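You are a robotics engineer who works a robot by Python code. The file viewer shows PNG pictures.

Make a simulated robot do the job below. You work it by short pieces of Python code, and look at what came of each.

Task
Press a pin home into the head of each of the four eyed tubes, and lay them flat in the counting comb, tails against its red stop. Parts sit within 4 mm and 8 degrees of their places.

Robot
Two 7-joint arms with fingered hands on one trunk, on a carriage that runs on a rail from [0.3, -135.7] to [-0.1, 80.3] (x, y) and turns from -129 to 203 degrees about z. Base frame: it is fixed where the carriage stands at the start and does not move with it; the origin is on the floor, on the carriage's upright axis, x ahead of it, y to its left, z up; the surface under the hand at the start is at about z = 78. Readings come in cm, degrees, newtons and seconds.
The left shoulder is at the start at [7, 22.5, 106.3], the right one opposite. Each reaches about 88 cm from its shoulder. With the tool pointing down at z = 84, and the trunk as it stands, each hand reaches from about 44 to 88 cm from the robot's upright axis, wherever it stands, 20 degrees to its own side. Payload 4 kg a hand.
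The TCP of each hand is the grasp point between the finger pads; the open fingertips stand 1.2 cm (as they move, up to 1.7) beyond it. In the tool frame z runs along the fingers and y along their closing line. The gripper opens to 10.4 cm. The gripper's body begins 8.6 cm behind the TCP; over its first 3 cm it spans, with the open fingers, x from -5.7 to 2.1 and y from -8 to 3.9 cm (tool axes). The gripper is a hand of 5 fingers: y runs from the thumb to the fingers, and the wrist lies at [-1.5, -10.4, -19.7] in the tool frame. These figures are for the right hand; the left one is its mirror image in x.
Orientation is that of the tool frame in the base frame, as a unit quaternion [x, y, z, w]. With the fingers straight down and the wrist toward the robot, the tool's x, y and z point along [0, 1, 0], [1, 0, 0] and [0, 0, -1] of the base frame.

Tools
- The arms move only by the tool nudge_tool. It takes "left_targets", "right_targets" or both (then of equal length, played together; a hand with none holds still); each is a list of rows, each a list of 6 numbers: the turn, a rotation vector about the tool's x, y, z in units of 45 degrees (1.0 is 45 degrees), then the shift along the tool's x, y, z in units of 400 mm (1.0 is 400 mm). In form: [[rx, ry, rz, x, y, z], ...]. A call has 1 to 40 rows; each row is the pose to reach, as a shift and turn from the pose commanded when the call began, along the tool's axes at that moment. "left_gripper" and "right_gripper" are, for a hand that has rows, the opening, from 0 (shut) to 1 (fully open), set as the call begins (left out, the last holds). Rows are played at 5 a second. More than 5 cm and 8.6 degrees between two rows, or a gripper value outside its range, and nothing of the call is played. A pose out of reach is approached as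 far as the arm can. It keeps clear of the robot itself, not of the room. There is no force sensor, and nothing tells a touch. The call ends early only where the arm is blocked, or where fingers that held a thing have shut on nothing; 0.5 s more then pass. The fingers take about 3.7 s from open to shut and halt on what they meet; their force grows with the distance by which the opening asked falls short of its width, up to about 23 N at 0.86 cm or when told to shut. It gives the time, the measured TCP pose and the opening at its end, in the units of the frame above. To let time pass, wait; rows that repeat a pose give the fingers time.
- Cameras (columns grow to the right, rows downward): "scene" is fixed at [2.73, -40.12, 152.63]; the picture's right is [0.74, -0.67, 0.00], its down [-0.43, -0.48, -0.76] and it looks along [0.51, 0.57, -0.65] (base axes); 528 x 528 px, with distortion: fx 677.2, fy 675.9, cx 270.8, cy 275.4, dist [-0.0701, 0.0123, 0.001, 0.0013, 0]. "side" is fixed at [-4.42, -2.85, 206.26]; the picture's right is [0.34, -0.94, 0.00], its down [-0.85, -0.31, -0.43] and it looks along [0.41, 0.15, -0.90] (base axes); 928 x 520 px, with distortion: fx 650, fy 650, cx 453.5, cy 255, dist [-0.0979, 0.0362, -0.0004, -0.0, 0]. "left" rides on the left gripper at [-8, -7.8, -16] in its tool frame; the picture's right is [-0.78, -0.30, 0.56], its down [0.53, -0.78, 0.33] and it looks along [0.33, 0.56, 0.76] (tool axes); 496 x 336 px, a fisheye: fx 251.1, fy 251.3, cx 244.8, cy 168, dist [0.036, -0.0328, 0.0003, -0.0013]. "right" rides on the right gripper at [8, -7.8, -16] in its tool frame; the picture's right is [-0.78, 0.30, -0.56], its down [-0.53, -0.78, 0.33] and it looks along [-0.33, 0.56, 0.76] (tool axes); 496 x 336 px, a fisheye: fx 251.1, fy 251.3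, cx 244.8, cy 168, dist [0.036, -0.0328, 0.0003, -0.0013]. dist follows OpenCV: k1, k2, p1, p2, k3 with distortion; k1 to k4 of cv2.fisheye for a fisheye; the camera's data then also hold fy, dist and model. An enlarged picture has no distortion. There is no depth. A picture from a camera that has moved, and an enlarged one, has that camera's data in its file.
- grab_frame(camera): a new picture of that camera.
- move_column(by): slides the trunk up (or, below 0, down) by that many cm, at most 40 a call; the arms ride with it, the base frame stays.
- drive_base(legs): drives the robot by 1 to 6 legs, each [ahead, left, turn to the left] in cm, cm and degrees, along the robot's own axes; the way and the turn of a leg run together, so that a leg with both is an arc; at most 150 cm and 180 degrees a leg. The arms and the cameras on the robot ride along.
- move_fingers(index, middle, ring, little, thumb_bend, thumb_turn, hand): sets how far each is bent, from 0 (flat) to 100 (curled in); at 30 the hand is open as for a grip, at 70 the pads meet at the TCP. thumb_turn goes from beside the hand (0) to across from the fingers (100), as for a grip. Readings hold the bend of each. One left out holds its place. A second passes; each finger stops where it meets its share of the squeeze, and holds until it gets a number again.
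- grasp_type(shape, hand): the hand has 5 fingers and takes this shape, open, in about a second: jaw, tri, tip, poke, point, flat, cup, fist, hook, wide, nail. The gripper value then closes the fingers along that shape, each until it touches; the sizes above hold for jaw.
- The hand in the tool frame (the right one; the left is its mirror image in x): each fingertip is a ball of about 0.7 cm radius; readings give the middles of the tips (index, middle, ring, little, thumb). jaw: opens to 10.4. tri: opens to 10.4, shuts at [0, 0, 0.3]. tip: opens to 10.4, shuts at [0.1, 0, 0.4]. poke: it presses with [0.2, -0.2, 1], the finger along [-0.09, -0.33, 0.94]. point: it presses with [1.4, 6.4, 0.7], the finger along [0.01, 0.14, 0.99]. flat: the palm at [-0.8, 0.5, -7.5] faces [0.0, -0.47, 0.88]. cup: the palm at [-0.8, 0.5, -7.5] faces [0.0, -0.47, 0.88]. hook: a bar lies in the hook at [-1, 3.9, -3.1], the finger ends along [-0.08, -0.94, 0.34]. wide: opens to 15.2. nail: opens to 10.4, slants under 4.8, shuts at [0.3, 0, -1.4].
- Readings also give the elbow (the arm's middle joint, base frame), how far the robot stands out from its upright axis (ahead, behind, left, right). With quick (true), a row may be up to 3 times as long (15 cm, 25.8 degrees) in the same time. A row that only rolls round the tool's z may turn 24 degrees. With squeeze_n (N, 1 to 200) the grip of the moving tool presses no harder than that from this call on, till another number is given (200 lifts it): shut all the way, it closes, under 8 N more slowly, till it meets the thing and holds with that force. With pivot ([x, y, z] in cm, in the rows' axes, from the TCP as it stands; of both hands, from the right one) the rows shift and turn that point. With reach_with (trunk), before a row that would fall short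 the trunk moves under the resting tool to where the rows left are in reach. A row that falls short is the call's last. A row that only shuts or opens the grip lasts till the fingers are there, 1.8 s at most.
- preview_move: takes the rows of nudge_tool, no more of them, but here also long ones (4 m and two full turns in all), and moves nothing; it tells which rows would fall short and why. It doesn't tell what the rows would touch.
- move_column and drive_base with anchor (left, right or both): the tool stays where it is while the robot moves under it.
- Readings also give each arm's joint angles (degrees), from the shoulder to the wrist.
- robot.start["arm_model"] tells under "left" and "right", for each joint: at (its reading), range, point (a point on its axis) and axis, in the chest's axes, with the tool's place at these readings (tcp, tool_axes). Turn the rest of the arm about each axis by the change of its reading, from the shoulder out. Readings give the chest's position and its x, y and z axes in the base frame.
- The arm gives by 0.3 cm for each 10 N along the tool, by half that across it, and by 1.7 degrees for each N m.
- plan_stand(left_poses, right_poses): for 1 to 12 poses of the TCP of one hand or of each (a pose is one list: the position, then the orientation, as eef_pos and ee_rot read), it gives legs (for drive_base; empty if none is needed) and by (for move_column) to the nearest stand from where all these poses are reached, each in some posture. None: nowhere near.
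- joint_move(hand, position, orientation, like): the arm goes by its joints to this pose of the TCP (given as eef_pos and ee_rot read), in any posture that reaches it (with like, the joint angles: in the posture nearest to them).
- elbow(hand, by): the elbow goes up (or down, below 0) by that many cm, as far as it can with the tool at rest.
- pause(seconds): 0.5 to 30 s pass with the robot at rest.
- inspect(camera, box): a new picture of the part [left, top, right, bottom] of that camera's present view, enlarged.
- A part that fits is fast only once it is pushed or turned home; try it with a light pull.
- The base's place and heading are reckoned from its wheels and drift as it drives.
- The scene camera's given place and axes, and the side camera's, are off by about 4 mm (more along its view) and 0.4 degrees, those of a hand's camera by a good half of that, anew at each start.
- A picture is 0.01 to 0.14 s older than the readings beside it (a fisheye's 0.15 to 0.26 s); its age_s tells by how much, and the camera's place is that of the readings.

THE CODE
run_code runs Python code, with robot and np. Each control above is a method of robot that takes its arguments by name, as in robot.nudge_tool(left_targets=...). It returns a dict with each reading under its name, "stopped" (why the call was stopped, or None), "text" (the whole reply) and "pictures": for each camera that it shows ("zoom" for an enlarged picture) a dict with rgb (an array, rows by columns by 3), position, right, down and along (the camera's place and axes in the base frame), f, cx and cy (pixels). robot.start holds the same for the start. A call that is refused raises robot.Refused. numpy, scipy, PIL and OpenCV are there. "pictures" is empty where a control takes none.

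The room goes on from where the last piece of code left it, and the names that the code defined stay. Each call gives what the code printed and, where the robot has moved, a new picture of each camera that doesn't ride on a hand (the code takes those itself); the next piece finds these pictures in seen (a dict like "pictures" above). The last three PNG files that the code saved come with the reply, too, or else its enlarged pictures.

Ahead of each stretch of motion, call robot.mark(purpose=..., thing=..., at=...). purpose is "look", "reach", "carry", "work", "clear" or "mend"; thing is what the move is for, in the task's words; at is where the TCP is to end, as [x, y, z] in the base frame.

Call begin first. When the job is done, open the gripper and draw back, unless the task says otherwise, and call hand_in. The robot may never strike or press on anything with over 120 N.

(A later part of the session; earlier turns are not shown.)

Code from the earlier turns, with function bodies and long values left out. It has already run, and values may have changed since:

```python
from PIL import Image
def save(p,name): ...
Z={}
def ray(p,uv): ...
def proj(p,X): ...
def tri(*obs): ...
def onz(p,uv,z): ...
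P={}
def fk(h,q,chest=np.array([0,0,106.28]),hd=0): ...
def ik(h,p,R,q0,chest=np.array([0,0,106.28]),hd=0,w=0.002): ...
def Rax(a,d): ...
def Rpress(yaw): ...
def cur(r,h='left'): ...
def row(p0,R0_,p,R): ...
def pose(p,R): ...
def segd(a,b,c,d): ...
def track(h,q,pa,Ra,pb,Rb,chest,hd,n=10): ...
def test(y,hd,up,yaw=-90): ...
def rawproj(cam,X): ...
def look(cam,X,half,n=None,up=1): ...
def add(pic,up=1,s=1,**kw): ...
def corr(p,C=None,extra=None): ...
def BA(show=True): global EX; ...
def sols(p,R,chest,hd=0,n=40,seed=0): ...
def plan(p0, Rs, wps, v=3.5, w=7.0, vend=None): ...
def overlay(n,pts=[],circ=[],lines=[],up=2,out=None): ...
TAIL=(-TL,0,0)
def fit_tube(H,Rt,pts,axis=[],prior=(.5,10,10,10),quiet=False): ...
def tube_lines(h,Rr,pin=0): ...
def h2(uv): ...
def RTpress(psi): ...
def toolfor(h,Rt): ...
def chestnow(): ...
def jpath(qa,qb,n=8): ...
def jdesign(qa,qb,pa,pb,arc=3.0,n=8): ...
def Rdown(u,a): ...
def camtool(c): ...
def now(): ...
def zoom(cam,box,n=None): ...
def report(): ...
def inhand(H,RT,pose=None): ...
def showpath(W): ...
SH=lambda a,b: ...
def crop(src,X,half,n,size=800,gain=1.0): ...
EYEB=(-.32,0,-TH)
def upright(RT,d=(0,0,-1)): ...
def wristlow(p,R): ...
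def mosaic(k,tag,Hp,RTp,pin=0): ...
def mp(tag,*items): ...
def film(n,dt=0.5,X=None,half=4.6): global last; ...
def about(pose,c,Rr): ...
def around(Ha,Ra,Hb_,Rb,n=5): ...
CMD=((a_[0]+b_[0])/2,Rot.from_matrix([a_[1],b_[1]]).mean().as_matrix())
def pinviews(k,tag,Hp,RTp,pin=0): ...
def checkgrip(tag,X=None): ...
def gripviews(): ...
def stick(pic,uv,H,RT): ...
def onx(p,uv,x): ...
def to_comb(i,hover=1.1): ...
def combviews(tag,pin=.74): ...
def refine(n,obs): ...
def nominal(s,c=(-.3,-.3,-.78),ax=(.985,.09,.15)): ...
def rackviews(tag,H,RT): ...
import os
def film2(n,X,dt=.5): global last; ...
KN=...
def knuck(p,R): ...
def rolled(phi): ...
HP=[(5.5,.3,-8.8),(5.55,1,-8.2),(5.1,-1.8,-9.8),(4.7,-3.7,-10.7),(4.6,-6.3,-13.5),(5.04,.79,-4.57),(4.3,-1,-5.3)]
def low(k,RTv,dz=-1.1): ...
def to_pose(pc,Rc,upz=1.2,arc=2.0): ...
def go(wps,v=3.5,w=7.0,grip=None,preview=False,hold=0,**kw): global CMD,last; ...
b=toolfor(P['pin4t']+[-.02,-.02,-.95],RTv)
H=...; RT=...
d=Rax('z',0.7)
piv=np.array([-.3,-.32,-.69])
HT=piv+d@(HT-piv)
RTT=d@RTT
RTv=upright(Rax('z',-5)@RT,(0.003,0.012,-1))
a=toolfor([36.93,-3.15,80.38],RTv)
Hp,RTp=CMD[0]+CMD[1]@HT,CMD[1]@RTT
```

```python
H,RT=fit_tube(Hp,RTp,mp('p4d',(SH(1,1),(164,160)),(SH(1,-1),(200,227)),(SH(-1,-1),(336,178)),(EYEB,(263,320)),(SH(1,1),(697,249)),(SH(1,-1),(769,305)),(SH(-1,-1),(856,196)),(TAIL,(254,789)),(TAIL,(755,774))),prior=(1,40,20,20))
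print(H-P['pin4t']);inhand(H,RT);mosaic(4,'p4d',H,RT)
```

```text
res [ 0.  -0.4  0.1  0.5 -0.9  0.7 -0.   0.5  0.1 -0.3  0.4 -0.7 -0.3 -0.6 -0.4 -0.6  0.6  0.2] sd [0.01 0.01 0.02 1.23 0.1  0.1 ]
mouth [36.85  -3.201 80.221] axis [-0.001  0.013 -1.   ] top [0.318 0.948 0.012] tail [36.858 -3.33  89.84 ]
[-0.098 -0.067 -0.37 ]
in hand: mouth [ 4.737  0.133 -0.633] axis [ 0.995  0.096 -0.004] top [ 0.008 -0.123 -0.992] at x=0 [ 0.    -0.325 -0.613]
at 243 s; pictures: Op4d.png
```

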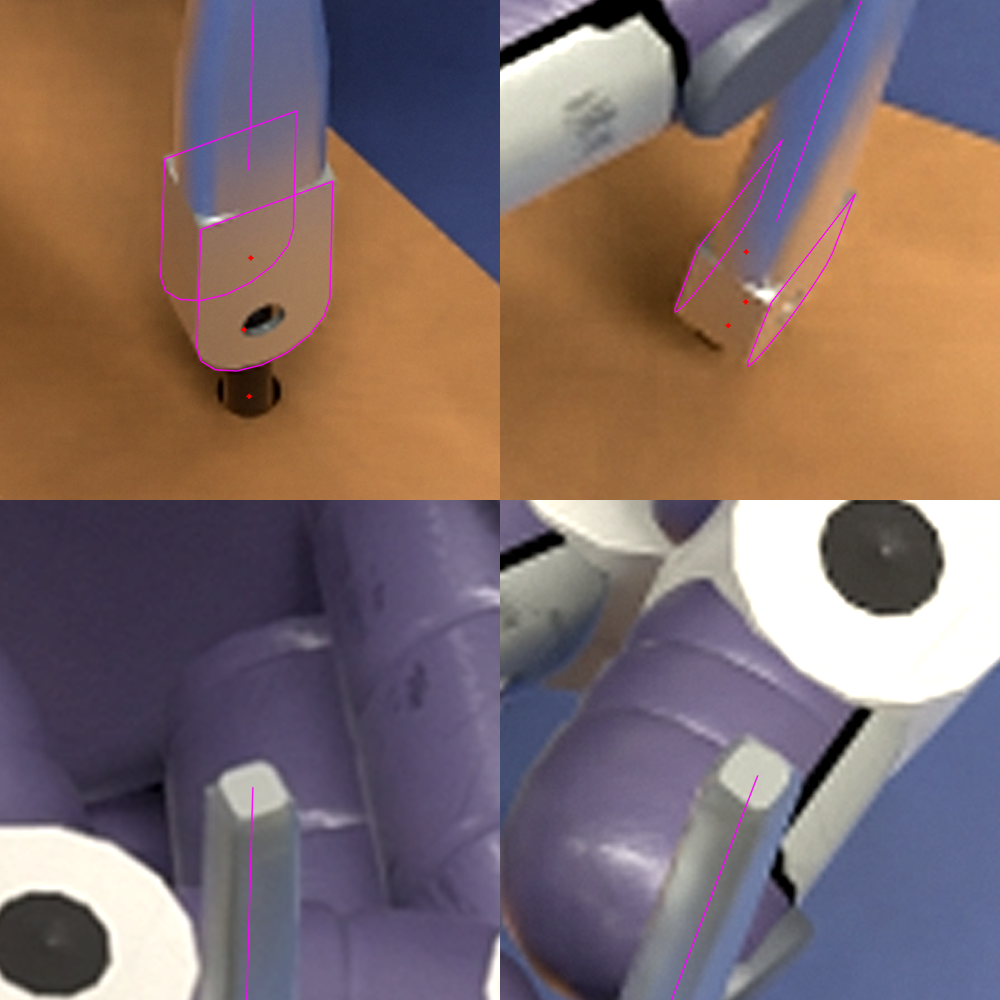

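```python
HT,RTT=inhand(H,RT)
dv=np.array([0.03,0.03,-1]);RTv=upright(RT,dv);low(4,RTv,-.8)
m1=H+[.05,.03,.04]
a=toolfor(m1,RTv);b=toolfor(m1+.25*dv,RTv);print(a[0]-CMD[0],b[0]-CMD[0])
robot.mark(purpose='work',thing='pin into the head of the eyed tube',at=[float(v) for v in b[0]])
go([a,b],v=.25,w=2,hold=0)
Hp,RTp=CMD[0]+CMD[1]@HT,CMD[1]@RTT
pinviews(4,'p4e',Hp,RTp)
```

```text
in hand: mouth [ 4.737  0.133 -0.633] axis [ 0.995  0.096 -0.004] top [ 0.008 -0.123 -0.992] at x=0 [ 0.    -0.325 -0.613]
[40.58  4.21 79.31] [40.95  3.37 79.18] [39.14  5.98 79.92] [37.84  7.58 80.5 ] [36.72 11.21 80.92] [39.22  0.15 79.58] [37.97  1.53 80.49] 
 (array([  5.,  49., -40., 101., 142., -44., -16.]), array([35.859, 18.377, 84.568]), array([ 0.331, -0.008,  0.943]), np.float64(79.25155786714384))
[-0.096 -0.048  0.026] [-0.089 -0.041 -0.224]
t 243.9 stopped None pos [36.622 -4.039 84.878] err [-0.171 -0.042  0.16 ] [ 0.24  0.09 -0.01] w 0.01
  q [4.9, 49.0, -40.1, 101.9, 141.4, -42.9, -15.8] elb [10.41, 35.03, 95.19] chest z 118.18 tips [[-0.54, 0.51, -1.25], [0.85, -0.29, -5.67], [-0.33, -1.16, -1.45]]
at 244 s; pictures: scene, side, Sp4e.png, Mp4e.png, Op4e.png
```

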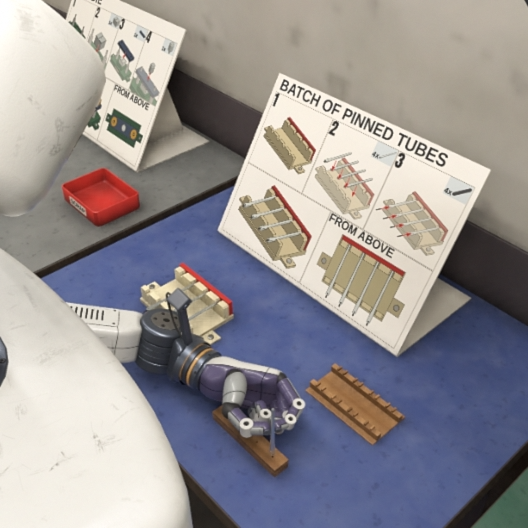

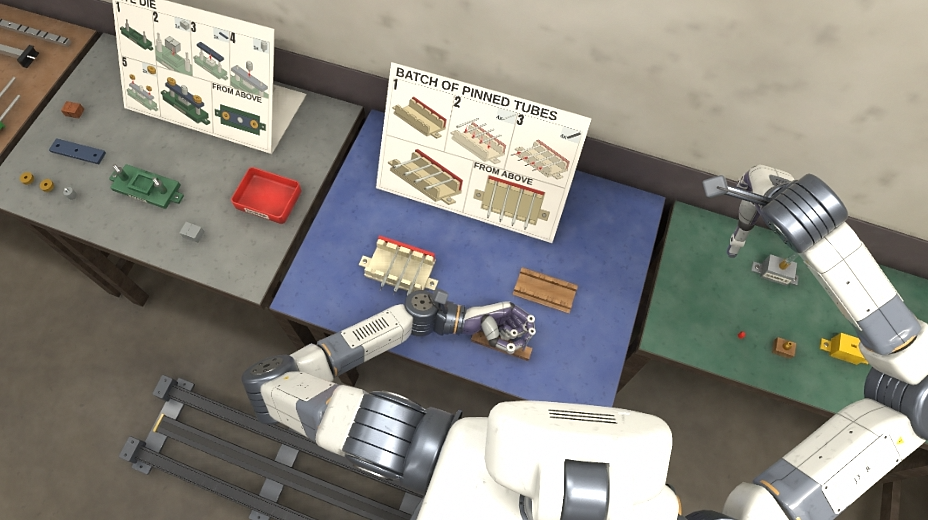

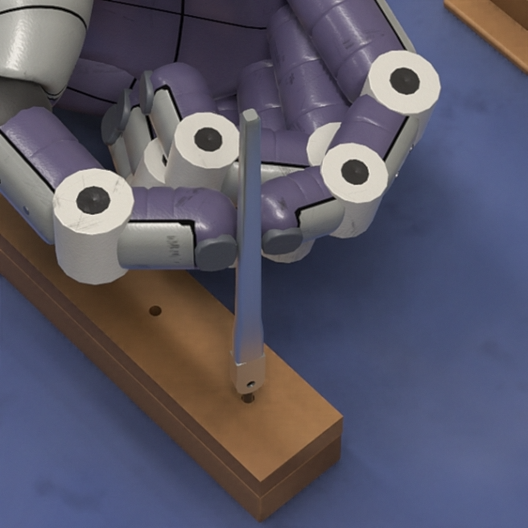

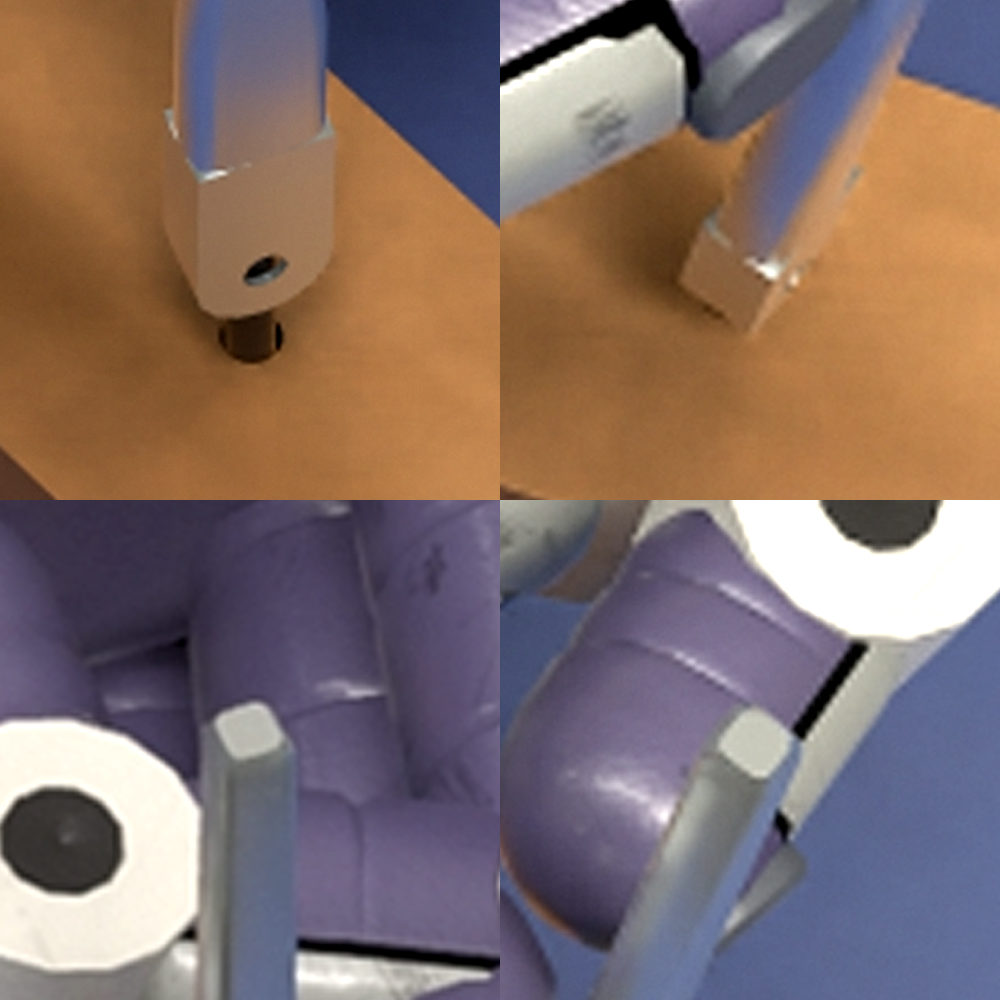

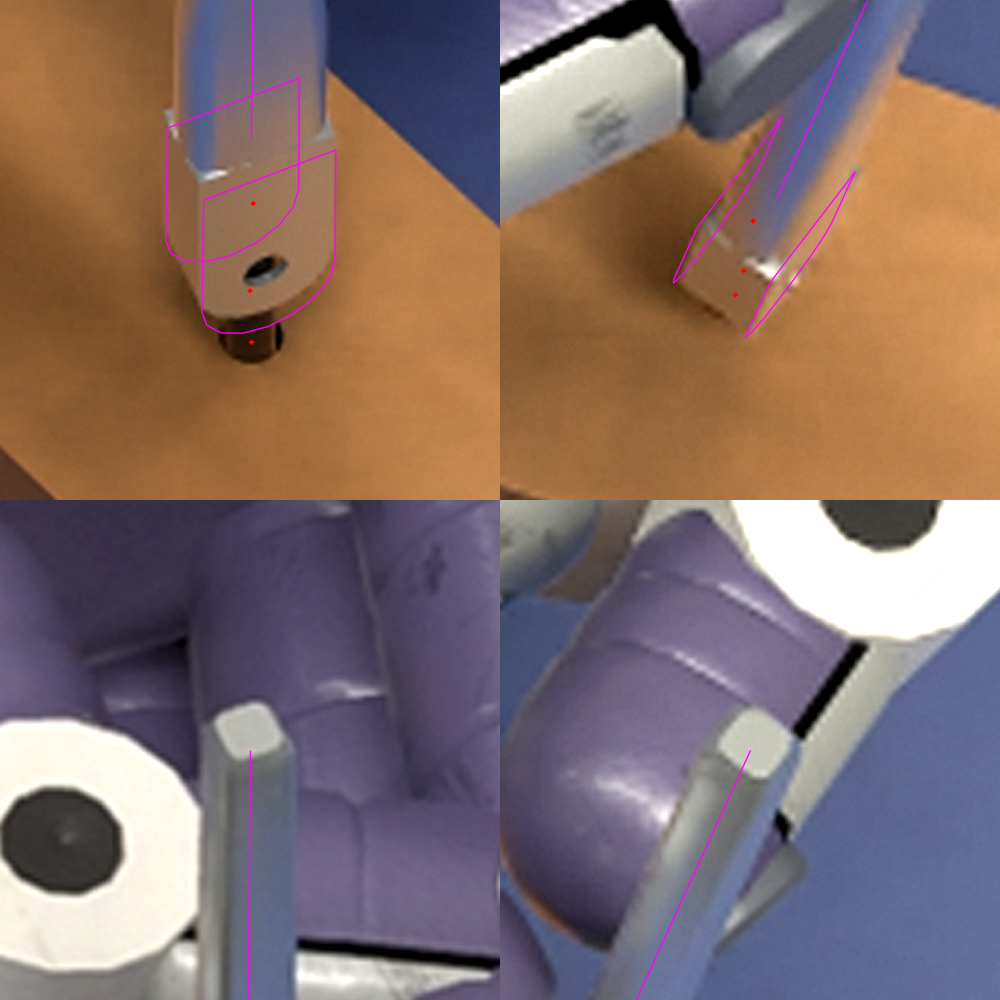

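```python
H,RT=fit_tube(Hp,RTp,mp('p4e',(SH(1,1),(165,113)),(SH(1,-1),(201,182)),(SH(-1,-1),(335,131)),(EYEB,(265,270)),(SH(1,1),(704,224)),(SH(1,-1),(777,283)),(SH(-1,-1),(861,173)),(TAIL,(249,730)),(TAIL,(755,743))),prior=(1,40,20,20))
print(H-P['pin4t']);inhand(H,RT);mosaic(4,'p4e',H,RT)
look('left',H,1.5,'Lp4e',up=2)
ims=[crop('T'+t,P['pin4b']+[0,0,.7],.7,'tmpC',500,1.6)['rgb'] for t in('p4b','p4c','p4d','p4e')];os.remove('tmpC.png')
Image.fromarray(np.hstack(ims)).save('cmp.png')
```

```text
res [-0.3 -0.3 -0.2  0.5 -0.6  0.7  0.   0.2  0.1  0.1  0.1 -0.8  0.3 -0.8 -0.2 -0.3  0.3  0.1] sd [0.01 0.01 0.02 1.22 0.1  0.1 ]
mouth [36.861 -3.193 80.198] axis [ 0.028  0.029 -0.999] top [0.318 0.947 0.036] tail [36.59  -3.468 89.81 ]
[-0.086 -0.058 -0.393]
in hand: mouth [ 4.553  0.089 -0.593] axis [ 0.995  0.095 -0.002] top [ 0.009 -0.122 -0.992] at x=0 [ 0.    -0.346 -0.583]
at 244 s; pictures: Op4e.png, Lp4e.png, cmp.png
```

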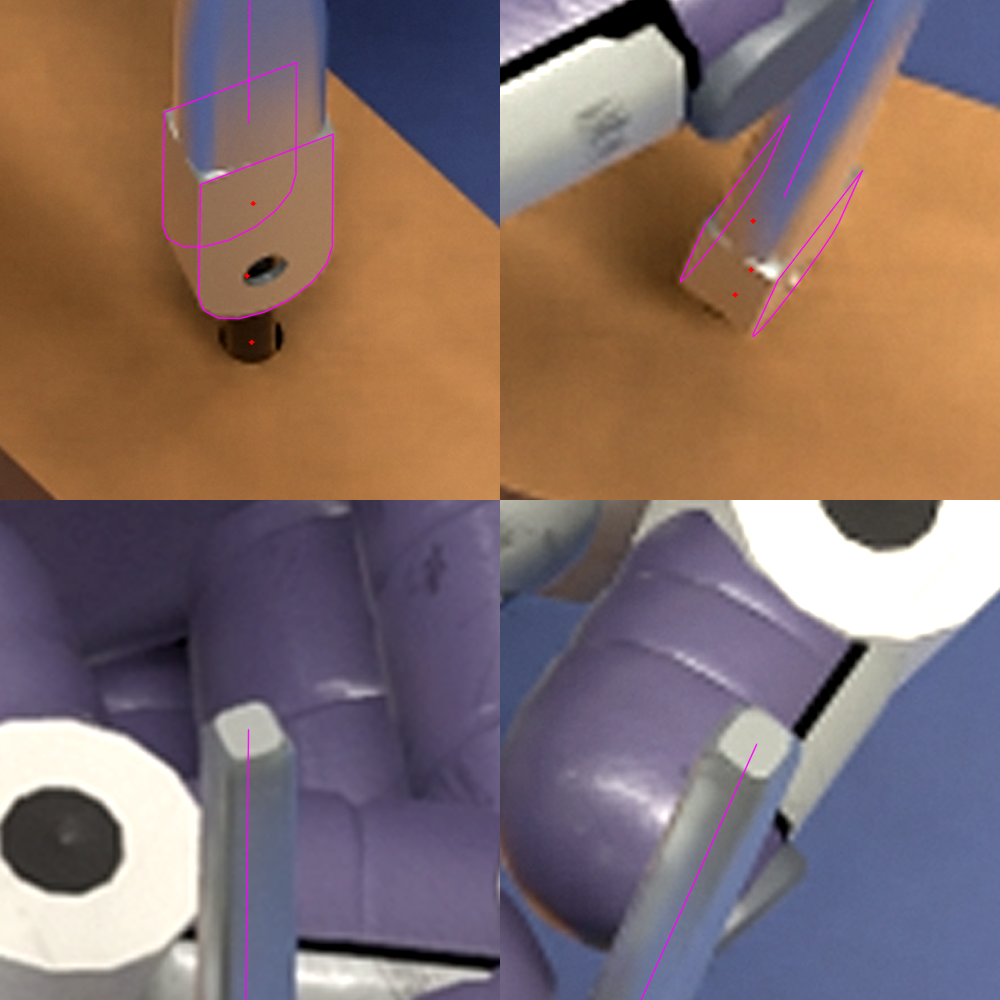

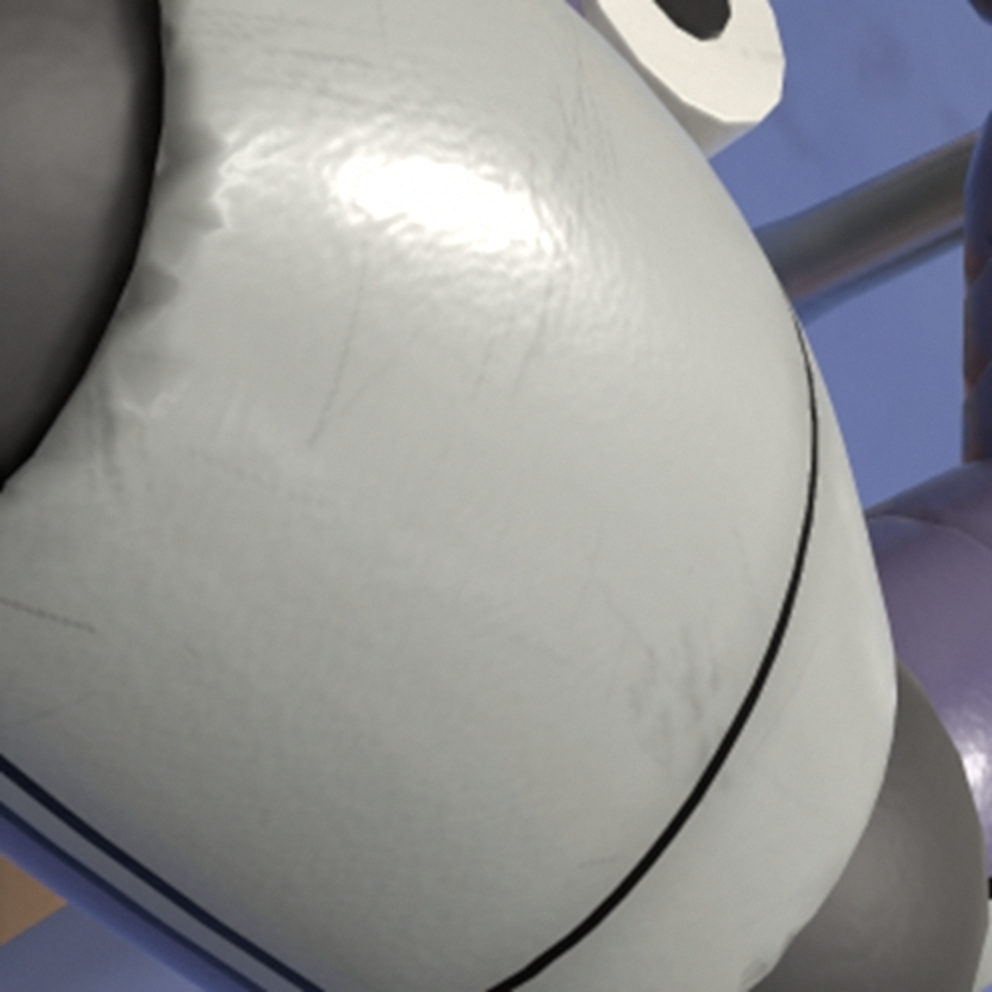

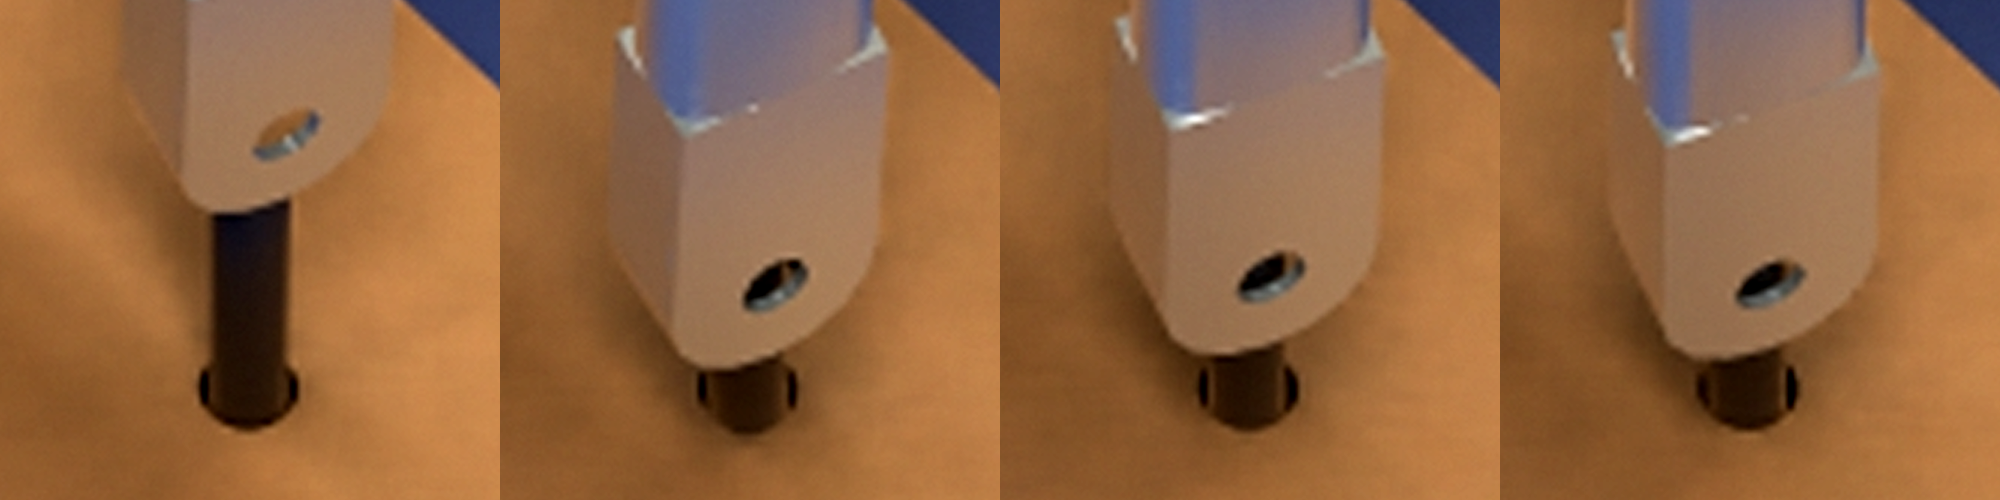

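```python
from scipy import ndimage as ndi
def disc(n,X):
    c=corr(Z[n]);uv=proj(c,X);g=c['rgb'].astype(float).mean(2);sc=c['f']/((X-c['position'])@c['along'])
    yy,xx=np.mgrid[:g.shape[0],:g.shape[1]]
    for it in range(6):
        m=np.hypot(xx-uv[0],yy-uv[1])<.45*sc
        th=(np.percentile(g[m],15)+np.percentile(g[m],85))/2
        k=m&(g<th);uv=np.array([xx[k].mean(),yy[k].mean()])
    return uv
for t in ('p4a','p4b','p4c','p4d','p4e'):
    p,R=Z['S'+t]['tool'];out=[]
    for k in('iDIP','tIP'):
        X=p+R@KN[k][0]
        try:
            Y,r=tri((corr(Z['S'+t]),disc('S'+t,X)),(corr(Z[('E' if k=='iDIP' else 'D')+t]),disc(('E' if k=='iDIP' else 'D')+t,X)));out.append((k,Y.round(3),r))
        except Exception as e: out.append((k,str(e)[:20]))
    print(t,out)
save(Z['Ep4e'],'Ep4e.png');save(Z['Dp4e'],'Dp4e.png')
```

```text
p4a [('iDIP', array([39.614, -3.253, 87.313]), [0.014, 0.014]), ('tIP', array([34.746, -0.8  , 87.688]), [0.017, 0.017])]
p4b [('iDIP', array([39.57 , -3.448, 86.873]), [0.005, 0.005]), ('tIP', array([34.708, -0.974, 87.213]), [0.003, 0.003])]
p4c [('iDIP', array([39.648, -3.33 , 85.688]), [0.001, 0.001]), ('tIP', array([34.81 , -0.847, 86.243]), [0.003, 0.003])]
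p4d [('iDIP', array([39.535, -3.569, 85.712]), [0.003, 0.003]), ('tIP', array([35.179, -0.792, 86.47 ]), [0.401, 0.401])]
p4e [('iDIP', array([39.384, -3.656, 85.747]), [0.002, 0.002]), ('tIP', array([34.752, -0.757, 86.05 ]), [0.006, 0.006])]
at 244 s; pictures: Ep4e.png, Dp4e.png
```

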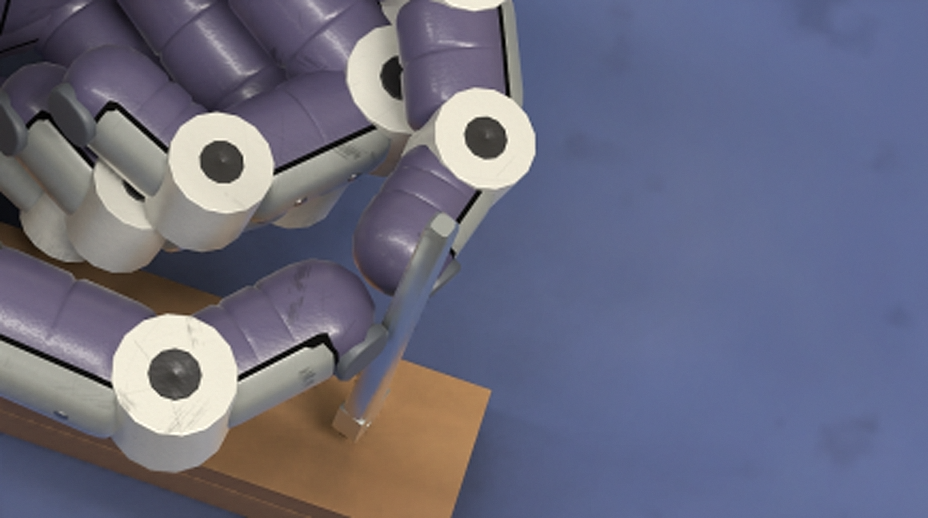

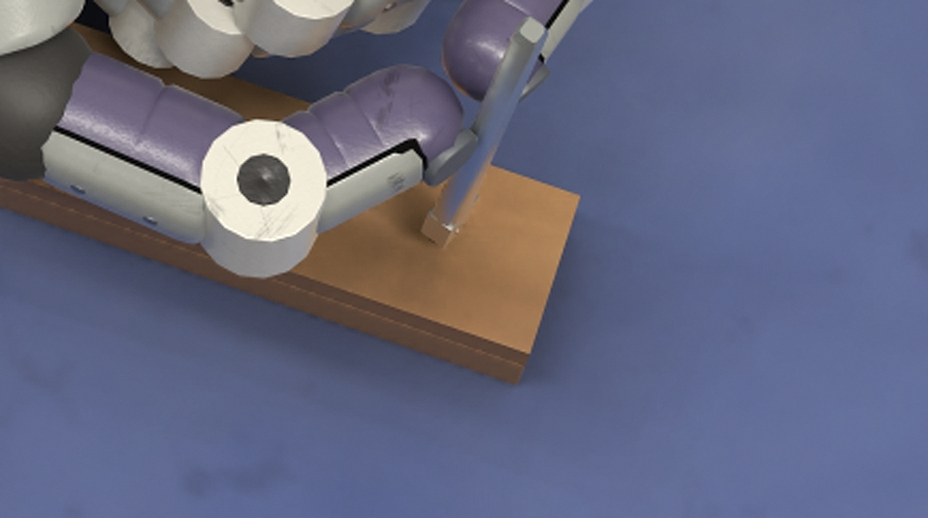

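```python
HT,RTT=inhand(H,RT)
b=(CMD[0]+[.025,.015,-.45],CMD[1])
robot.mark(purpose='work',thing='pin into the head of the eyed tube',at=[float(v) for v in b[0]])
go([b],v=.23,hold=0)
Hp,RTp=CMD[0]+CMD[1]@HT,CMD[1]@RTT
pinviews(4,'p4f',Hp,RTp)
```

```text
in hand: mouth [ 4.553  0.089 -0.593] axis [ 0.995  0.095 -0.002] top [ 0.009 -0.122 -0.992] at x=0 [ 0.    -0.346 -0.583]
t 244.8 stopped None pos [36.767 -3.979 84.499] err [-0.051  0.003  0.231] [0.24 0.1  0.05] w 0.01
  q [4.8, 48.6, -40.0, 101.1, 141.4, -43.5, -16.3] elb [10.43, 35.09, 94.79] chest z 118.18 tips [[-0.54, 0.51, -1.25], [0.85, -0.29, -5.67], [-0.33, -1.16, -1.45]]
at 245 s; pictures: scene, side, Sp4f.png, Mp4f.png, Op4f.png
```

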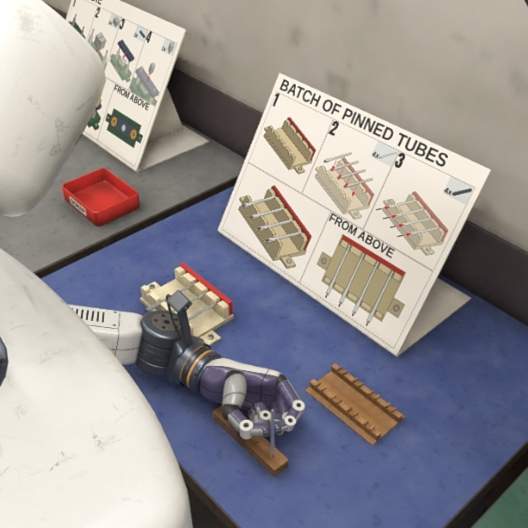

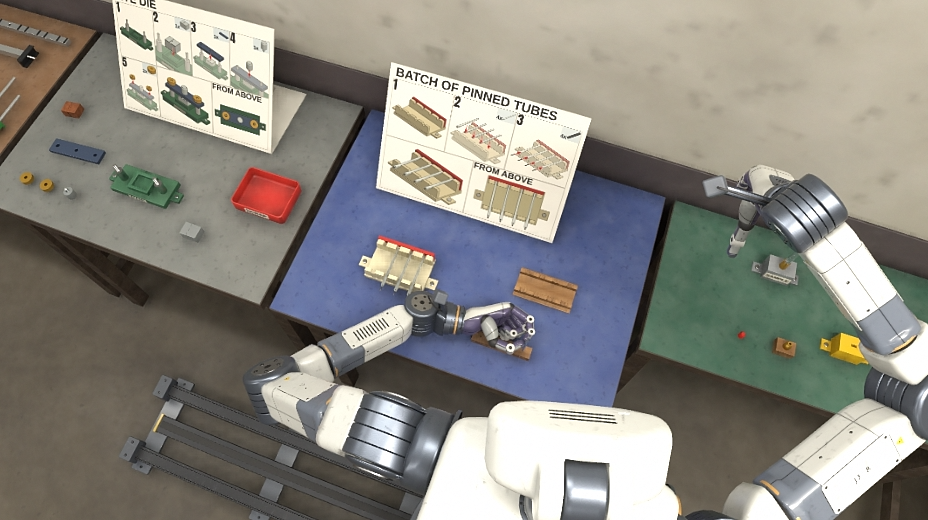

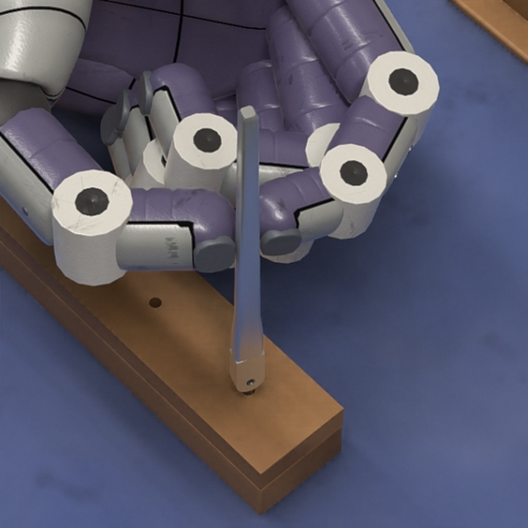

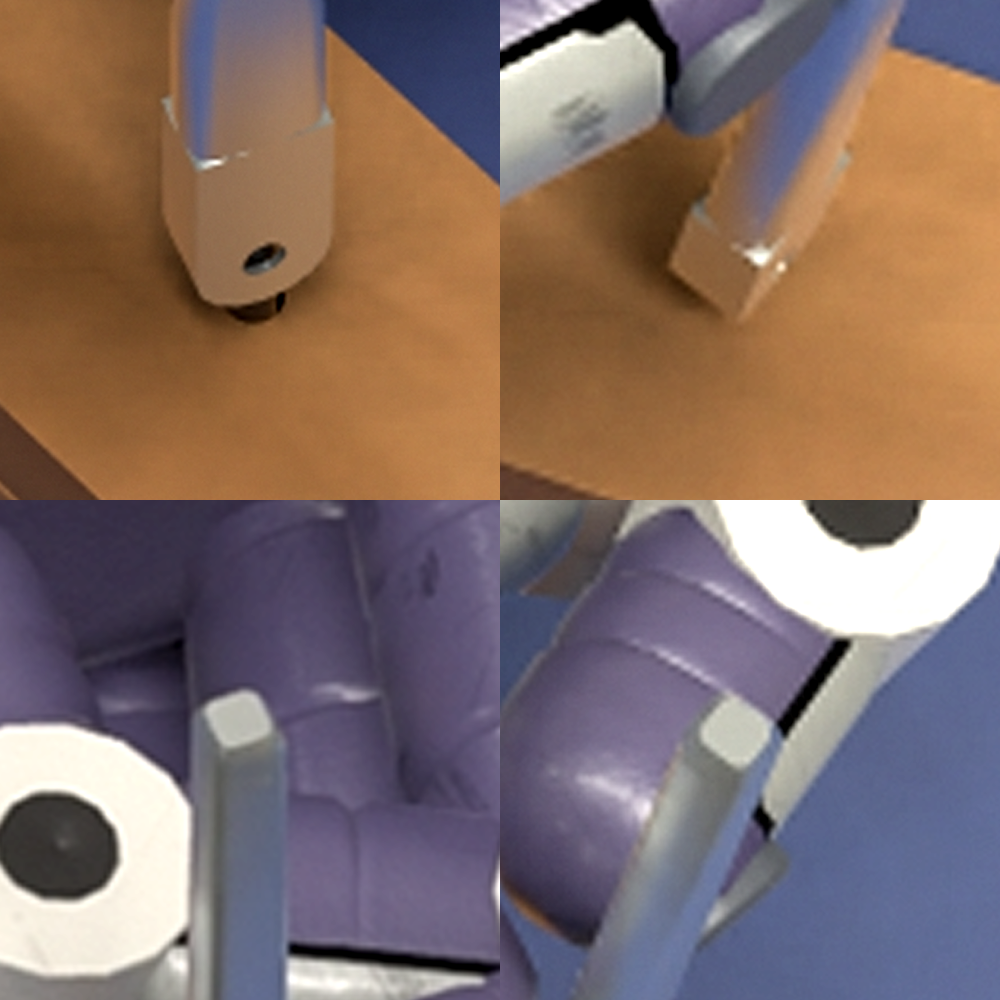

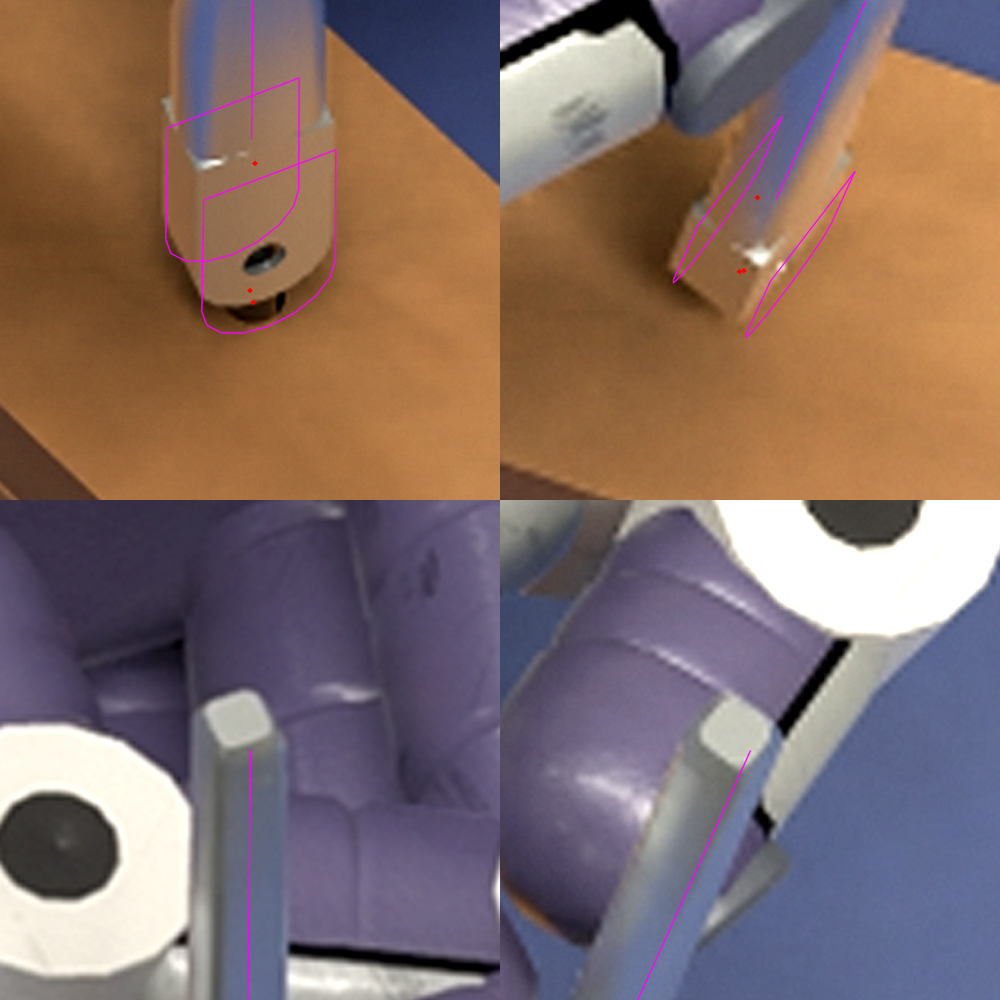

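```python
H,RT=fit_tube(Hp,RTp,mp('p4f',(SH(1,1),(163,102)),(SH(1,-1),(199,170)),(SH(-1,-1),(334,121)),(EYEB,(264,259)),(SH(1,1),(691,209)),(SH(1,-1),(763,267)),(SH(-1,-1),(852,160)),(TAIL,(237,718)),(TAIL,(735,732))),prior=(1,40,20,20))
print(H-P['pin4t']);inhand(H,RT);mosaic(4,'p4f',H,RT)
def discs(t):
    p,R=Z['S'+t]['tool']
    for k in('iDIP','tIP'):
        X=p+R@KN[k][0];n=('E' if k=='iDIP' else 'D')+t
        print(t,k,*tri((corr(Z['S'+t]),disc('S'+t,X)),(corr(Z[n]),disc(n,X))))
discs('p4f')
for h in HP: print((CMD[0]+CMD[1]@h).round(2),end=' ')
print(wristlow(*CMD))
```

```text
res [ 0.1 -0.6 -0.2  0.5 -0.7  0.6  0.1  0.2  0.3  0.1  0.3 -0.3 -0.2 -0.7  0.1 -0.3  0.   0.2] sd [0.01 0.01 0.02 1.22 0.1  0.1 ]
mouth [36.897 -3.147 79.896] axis [ 0.029  0.023 -0.999] top [0.335 0.942 0.031] tail [36.615 -3.368 89.51 ]
[-0.05  -0.013 -0.695]
in hand: mouth [ 4.406  0.074 -0.631] axis [0.995 0.099 0.002] top [ 0.013 -0.103 -0.995] at x=0 [ 0.    -0.363 -0.641]
p4f iDIP [39.423 -3.582 85.317] [0.003, 0.003]
p4f tIP [34.783 -0.678 85.616] [0.005, 0.005]
[40.56  4.19 79.08] [40.93  3.36 78.95] [39.13  5.97 79.69] [37.83  7.56 80.27] [36.7  11.19 80.69] [39.2   0.14 79.35] [37.95  1.51 80.26] (array([  5.,  48., -40., 101., 141., -44., -16.]), array([35.844, 18.363, 84.338]), array([ 0.334, -0.008,  0.943]), np.float64(79.01579103290648))
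at 245 s; pictures: Op4f.png
```

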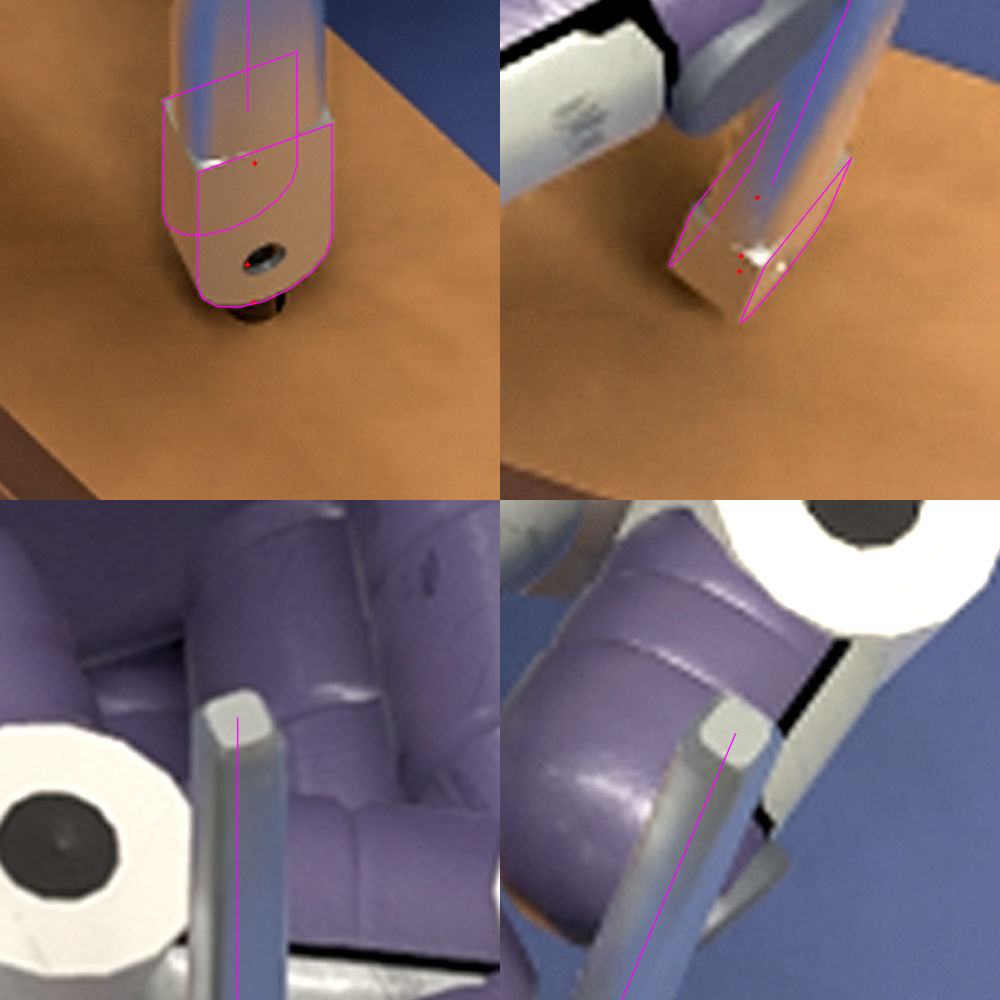

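```python
HT,RTT=inhand(H,RT)
b=(CMD[0]+[0,0,1.4],CMD[1])
robot.mark(purpose='carry',thing='eyed tube with its pin',at=[float(v) for v in b[0]])
go([b],v=.7)
Hp,RTp=CMD[0]+CMD[1]@HT,CMD[1]@RTT
pinviews(4,'p4g',Hp,RTp,pin=.9)
W=to_comb(3);showpath(W);go(W,v=1.8,w=6.5,hold=2,preview=True)
```

```text
in hand: mouth [ 4.406  0.074 -0.631] axis [0.995 0.099 0.002] top [ 0.013 -0.103 -0.995] at x=0 [ 0.    -0.363 -0.641]
t 246.1 stopped None pos [36.871 -3.961 85.552] err [ 0.053  0.021 -0.116] [0.23 0.05 0.07] w 0.01
  q [4.9, 49.8, -39.7, 103.2, 141.3, -42.4, -14.6] elb [10.51, 35.53, 95.47] chest z 118.18 tips [[-0.54, 0.51, -1.25], [0.85, -0.29, -5.67], [-0.33, -1.16, -1.45]]
[  82.824   70.095 -106.731  108.923   59.287  -92.672  139.956] 0.0003232044367367015
[36.8 -4.  87.3] mouth [36.9 -3.1 82.9] palm [39.9  3.6 81.8] cam [37.2 13.2 96.4] wr [35.9 18.3 87.3]
[37.7  0.5 87.9] mouth [37.5  2.4 83.8] palm [41.2  8.9 83.8] cam [ 41.1  15.  100.5] wr [39.6 22.2 93. ]
[38.7  5.1 88.1] mouth [37.9  7.9 84.8] palm [41.8 14.2 85.9] cam [ 44.2  15.8 103.5] wr [41.8 24.7 98.3]
[39.6  9.6 88.1] mouth [38.1 13.  85.7] palm [41.7 19.2 88.1] cam [ 46.6  16.5 104.9] wr [ 42.9  26.1 102.7]
[40.5 14.1 87.8] mouth [38.2 17.7 86.5] palm [41.1 23.7 90.1] cam [ 48.6  17.8 105.1] wr [ 43.2  26.9 105.9]
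[41.4 18.6 87.1] mouth [38.3 21.8 87. ] palm [40.2 27.2 91.8] cam [ 50.3  19.8 104.4] wr [ 43.2  26.9 107.8]
[42.3 23.1 86.1] mouth [38.5 25.4 86.8] palm [39.3 29.7 92.8] cam [ 51.6  22.3 103.3] wr [ 43.2  26.3 108.2]
[43.3 27.6 84.9] mouth [39.  28.6 85.8] palm [38.7 31.3 92.8] cam [ 52.5  24.9 101.8] wr [ 43.4  25.2 107.1]
[44.2 32.2 83.3] mouth [39.8 31.9 83.9] palm [38.4 32.4 91.3] cam [52.9 26.9 99.9] wr [ 43.8  23.8 104. ]
[44.2 32.2 81.3] mouth [39.8 31.9 81.9] palm [38.4 32.4 89.3] cam [52.9 26.9 97.9] wr [ 43.8  23.8 102. ]
30 every row is in reach
left fingertips at the last pose, as now bent (base frame): [[44.6, 32.8, 82.4], [43.3, 32.3, 86.9], [41.7, 32.1, 87.7], [40.5, 31.9, 88.2], [44.6, 31.2, 82.8]]
at 246 s; pictures: scene, side, Sp4g.png, Mp4g.png, Op4g.png
```

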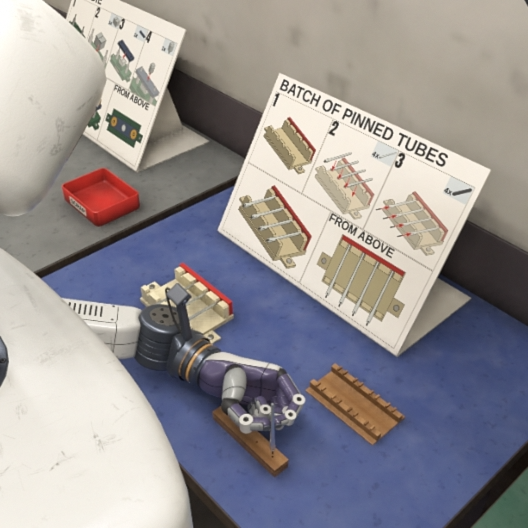

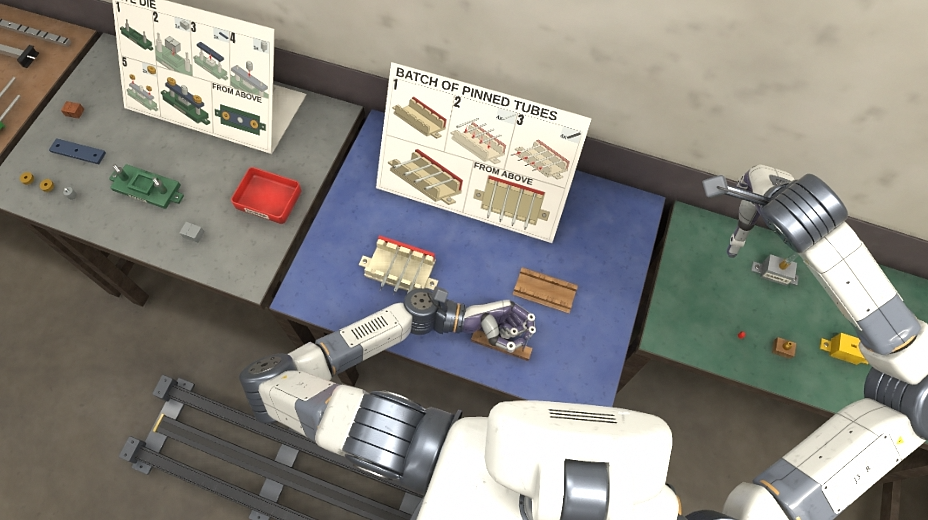

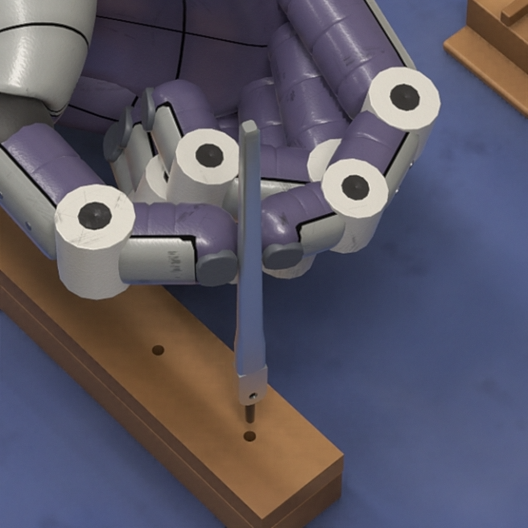

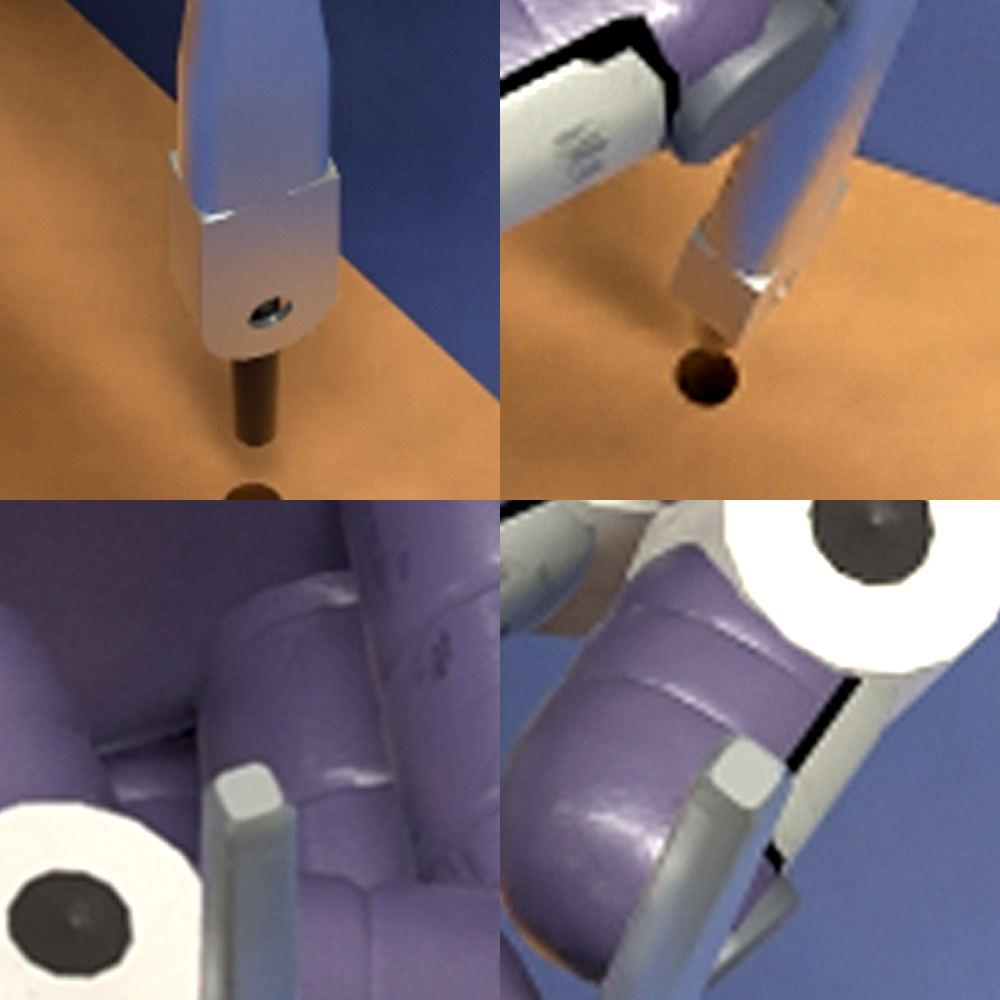

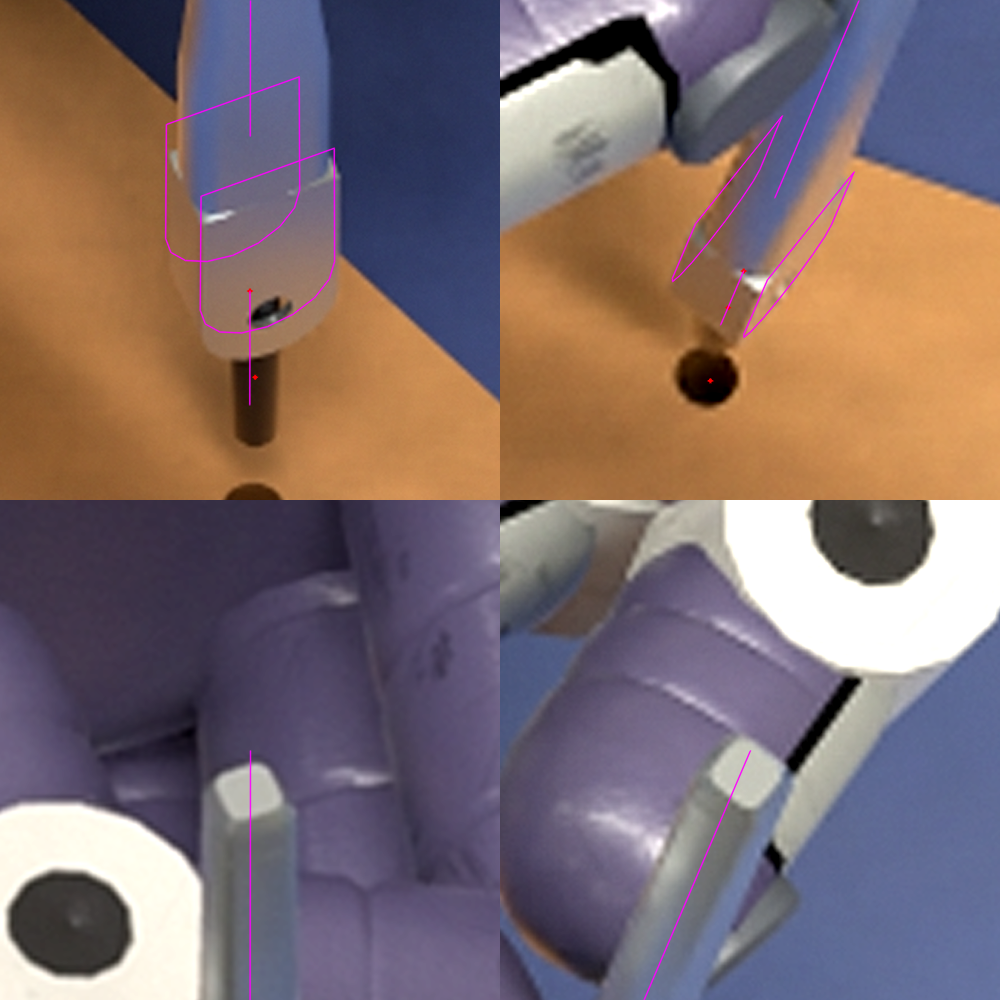

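```python
HT=HT+.13*RTT[:,0]
W=to_comb(3)
robot.mark(purpose='carry',thing='eyed tube with its pin',at=[float(v) for v in W[-1][0]])
go(W,v=1.9,w=6.5,hold=2);Hp,RTp=combviews('c4a')
```

```text
[  82.845   69.92  -106.708  108.666   59.35   -92.645  139.865] 0.0003194487038043171
t 252.2 stopped None pos [44.295 32.001 81.236] err [-0.01  -0.152 -0.029] [ 0.18 -0.02  0.03] w 0.01
  q [47.3, 68.2, -67.0, 107.3, 48.6, -100.5, 133.7] elb [18.06, 41.61, 109.18] chest z 118.19 tips [[-0.54, 0.51, -1.25], [0.85, -0.29, -5.67], [-0.33, -1.16, -1.45]]
at 252 s; pictures: scene, side, Sc4a.png, Dc4a.png, Lc4a.png
```

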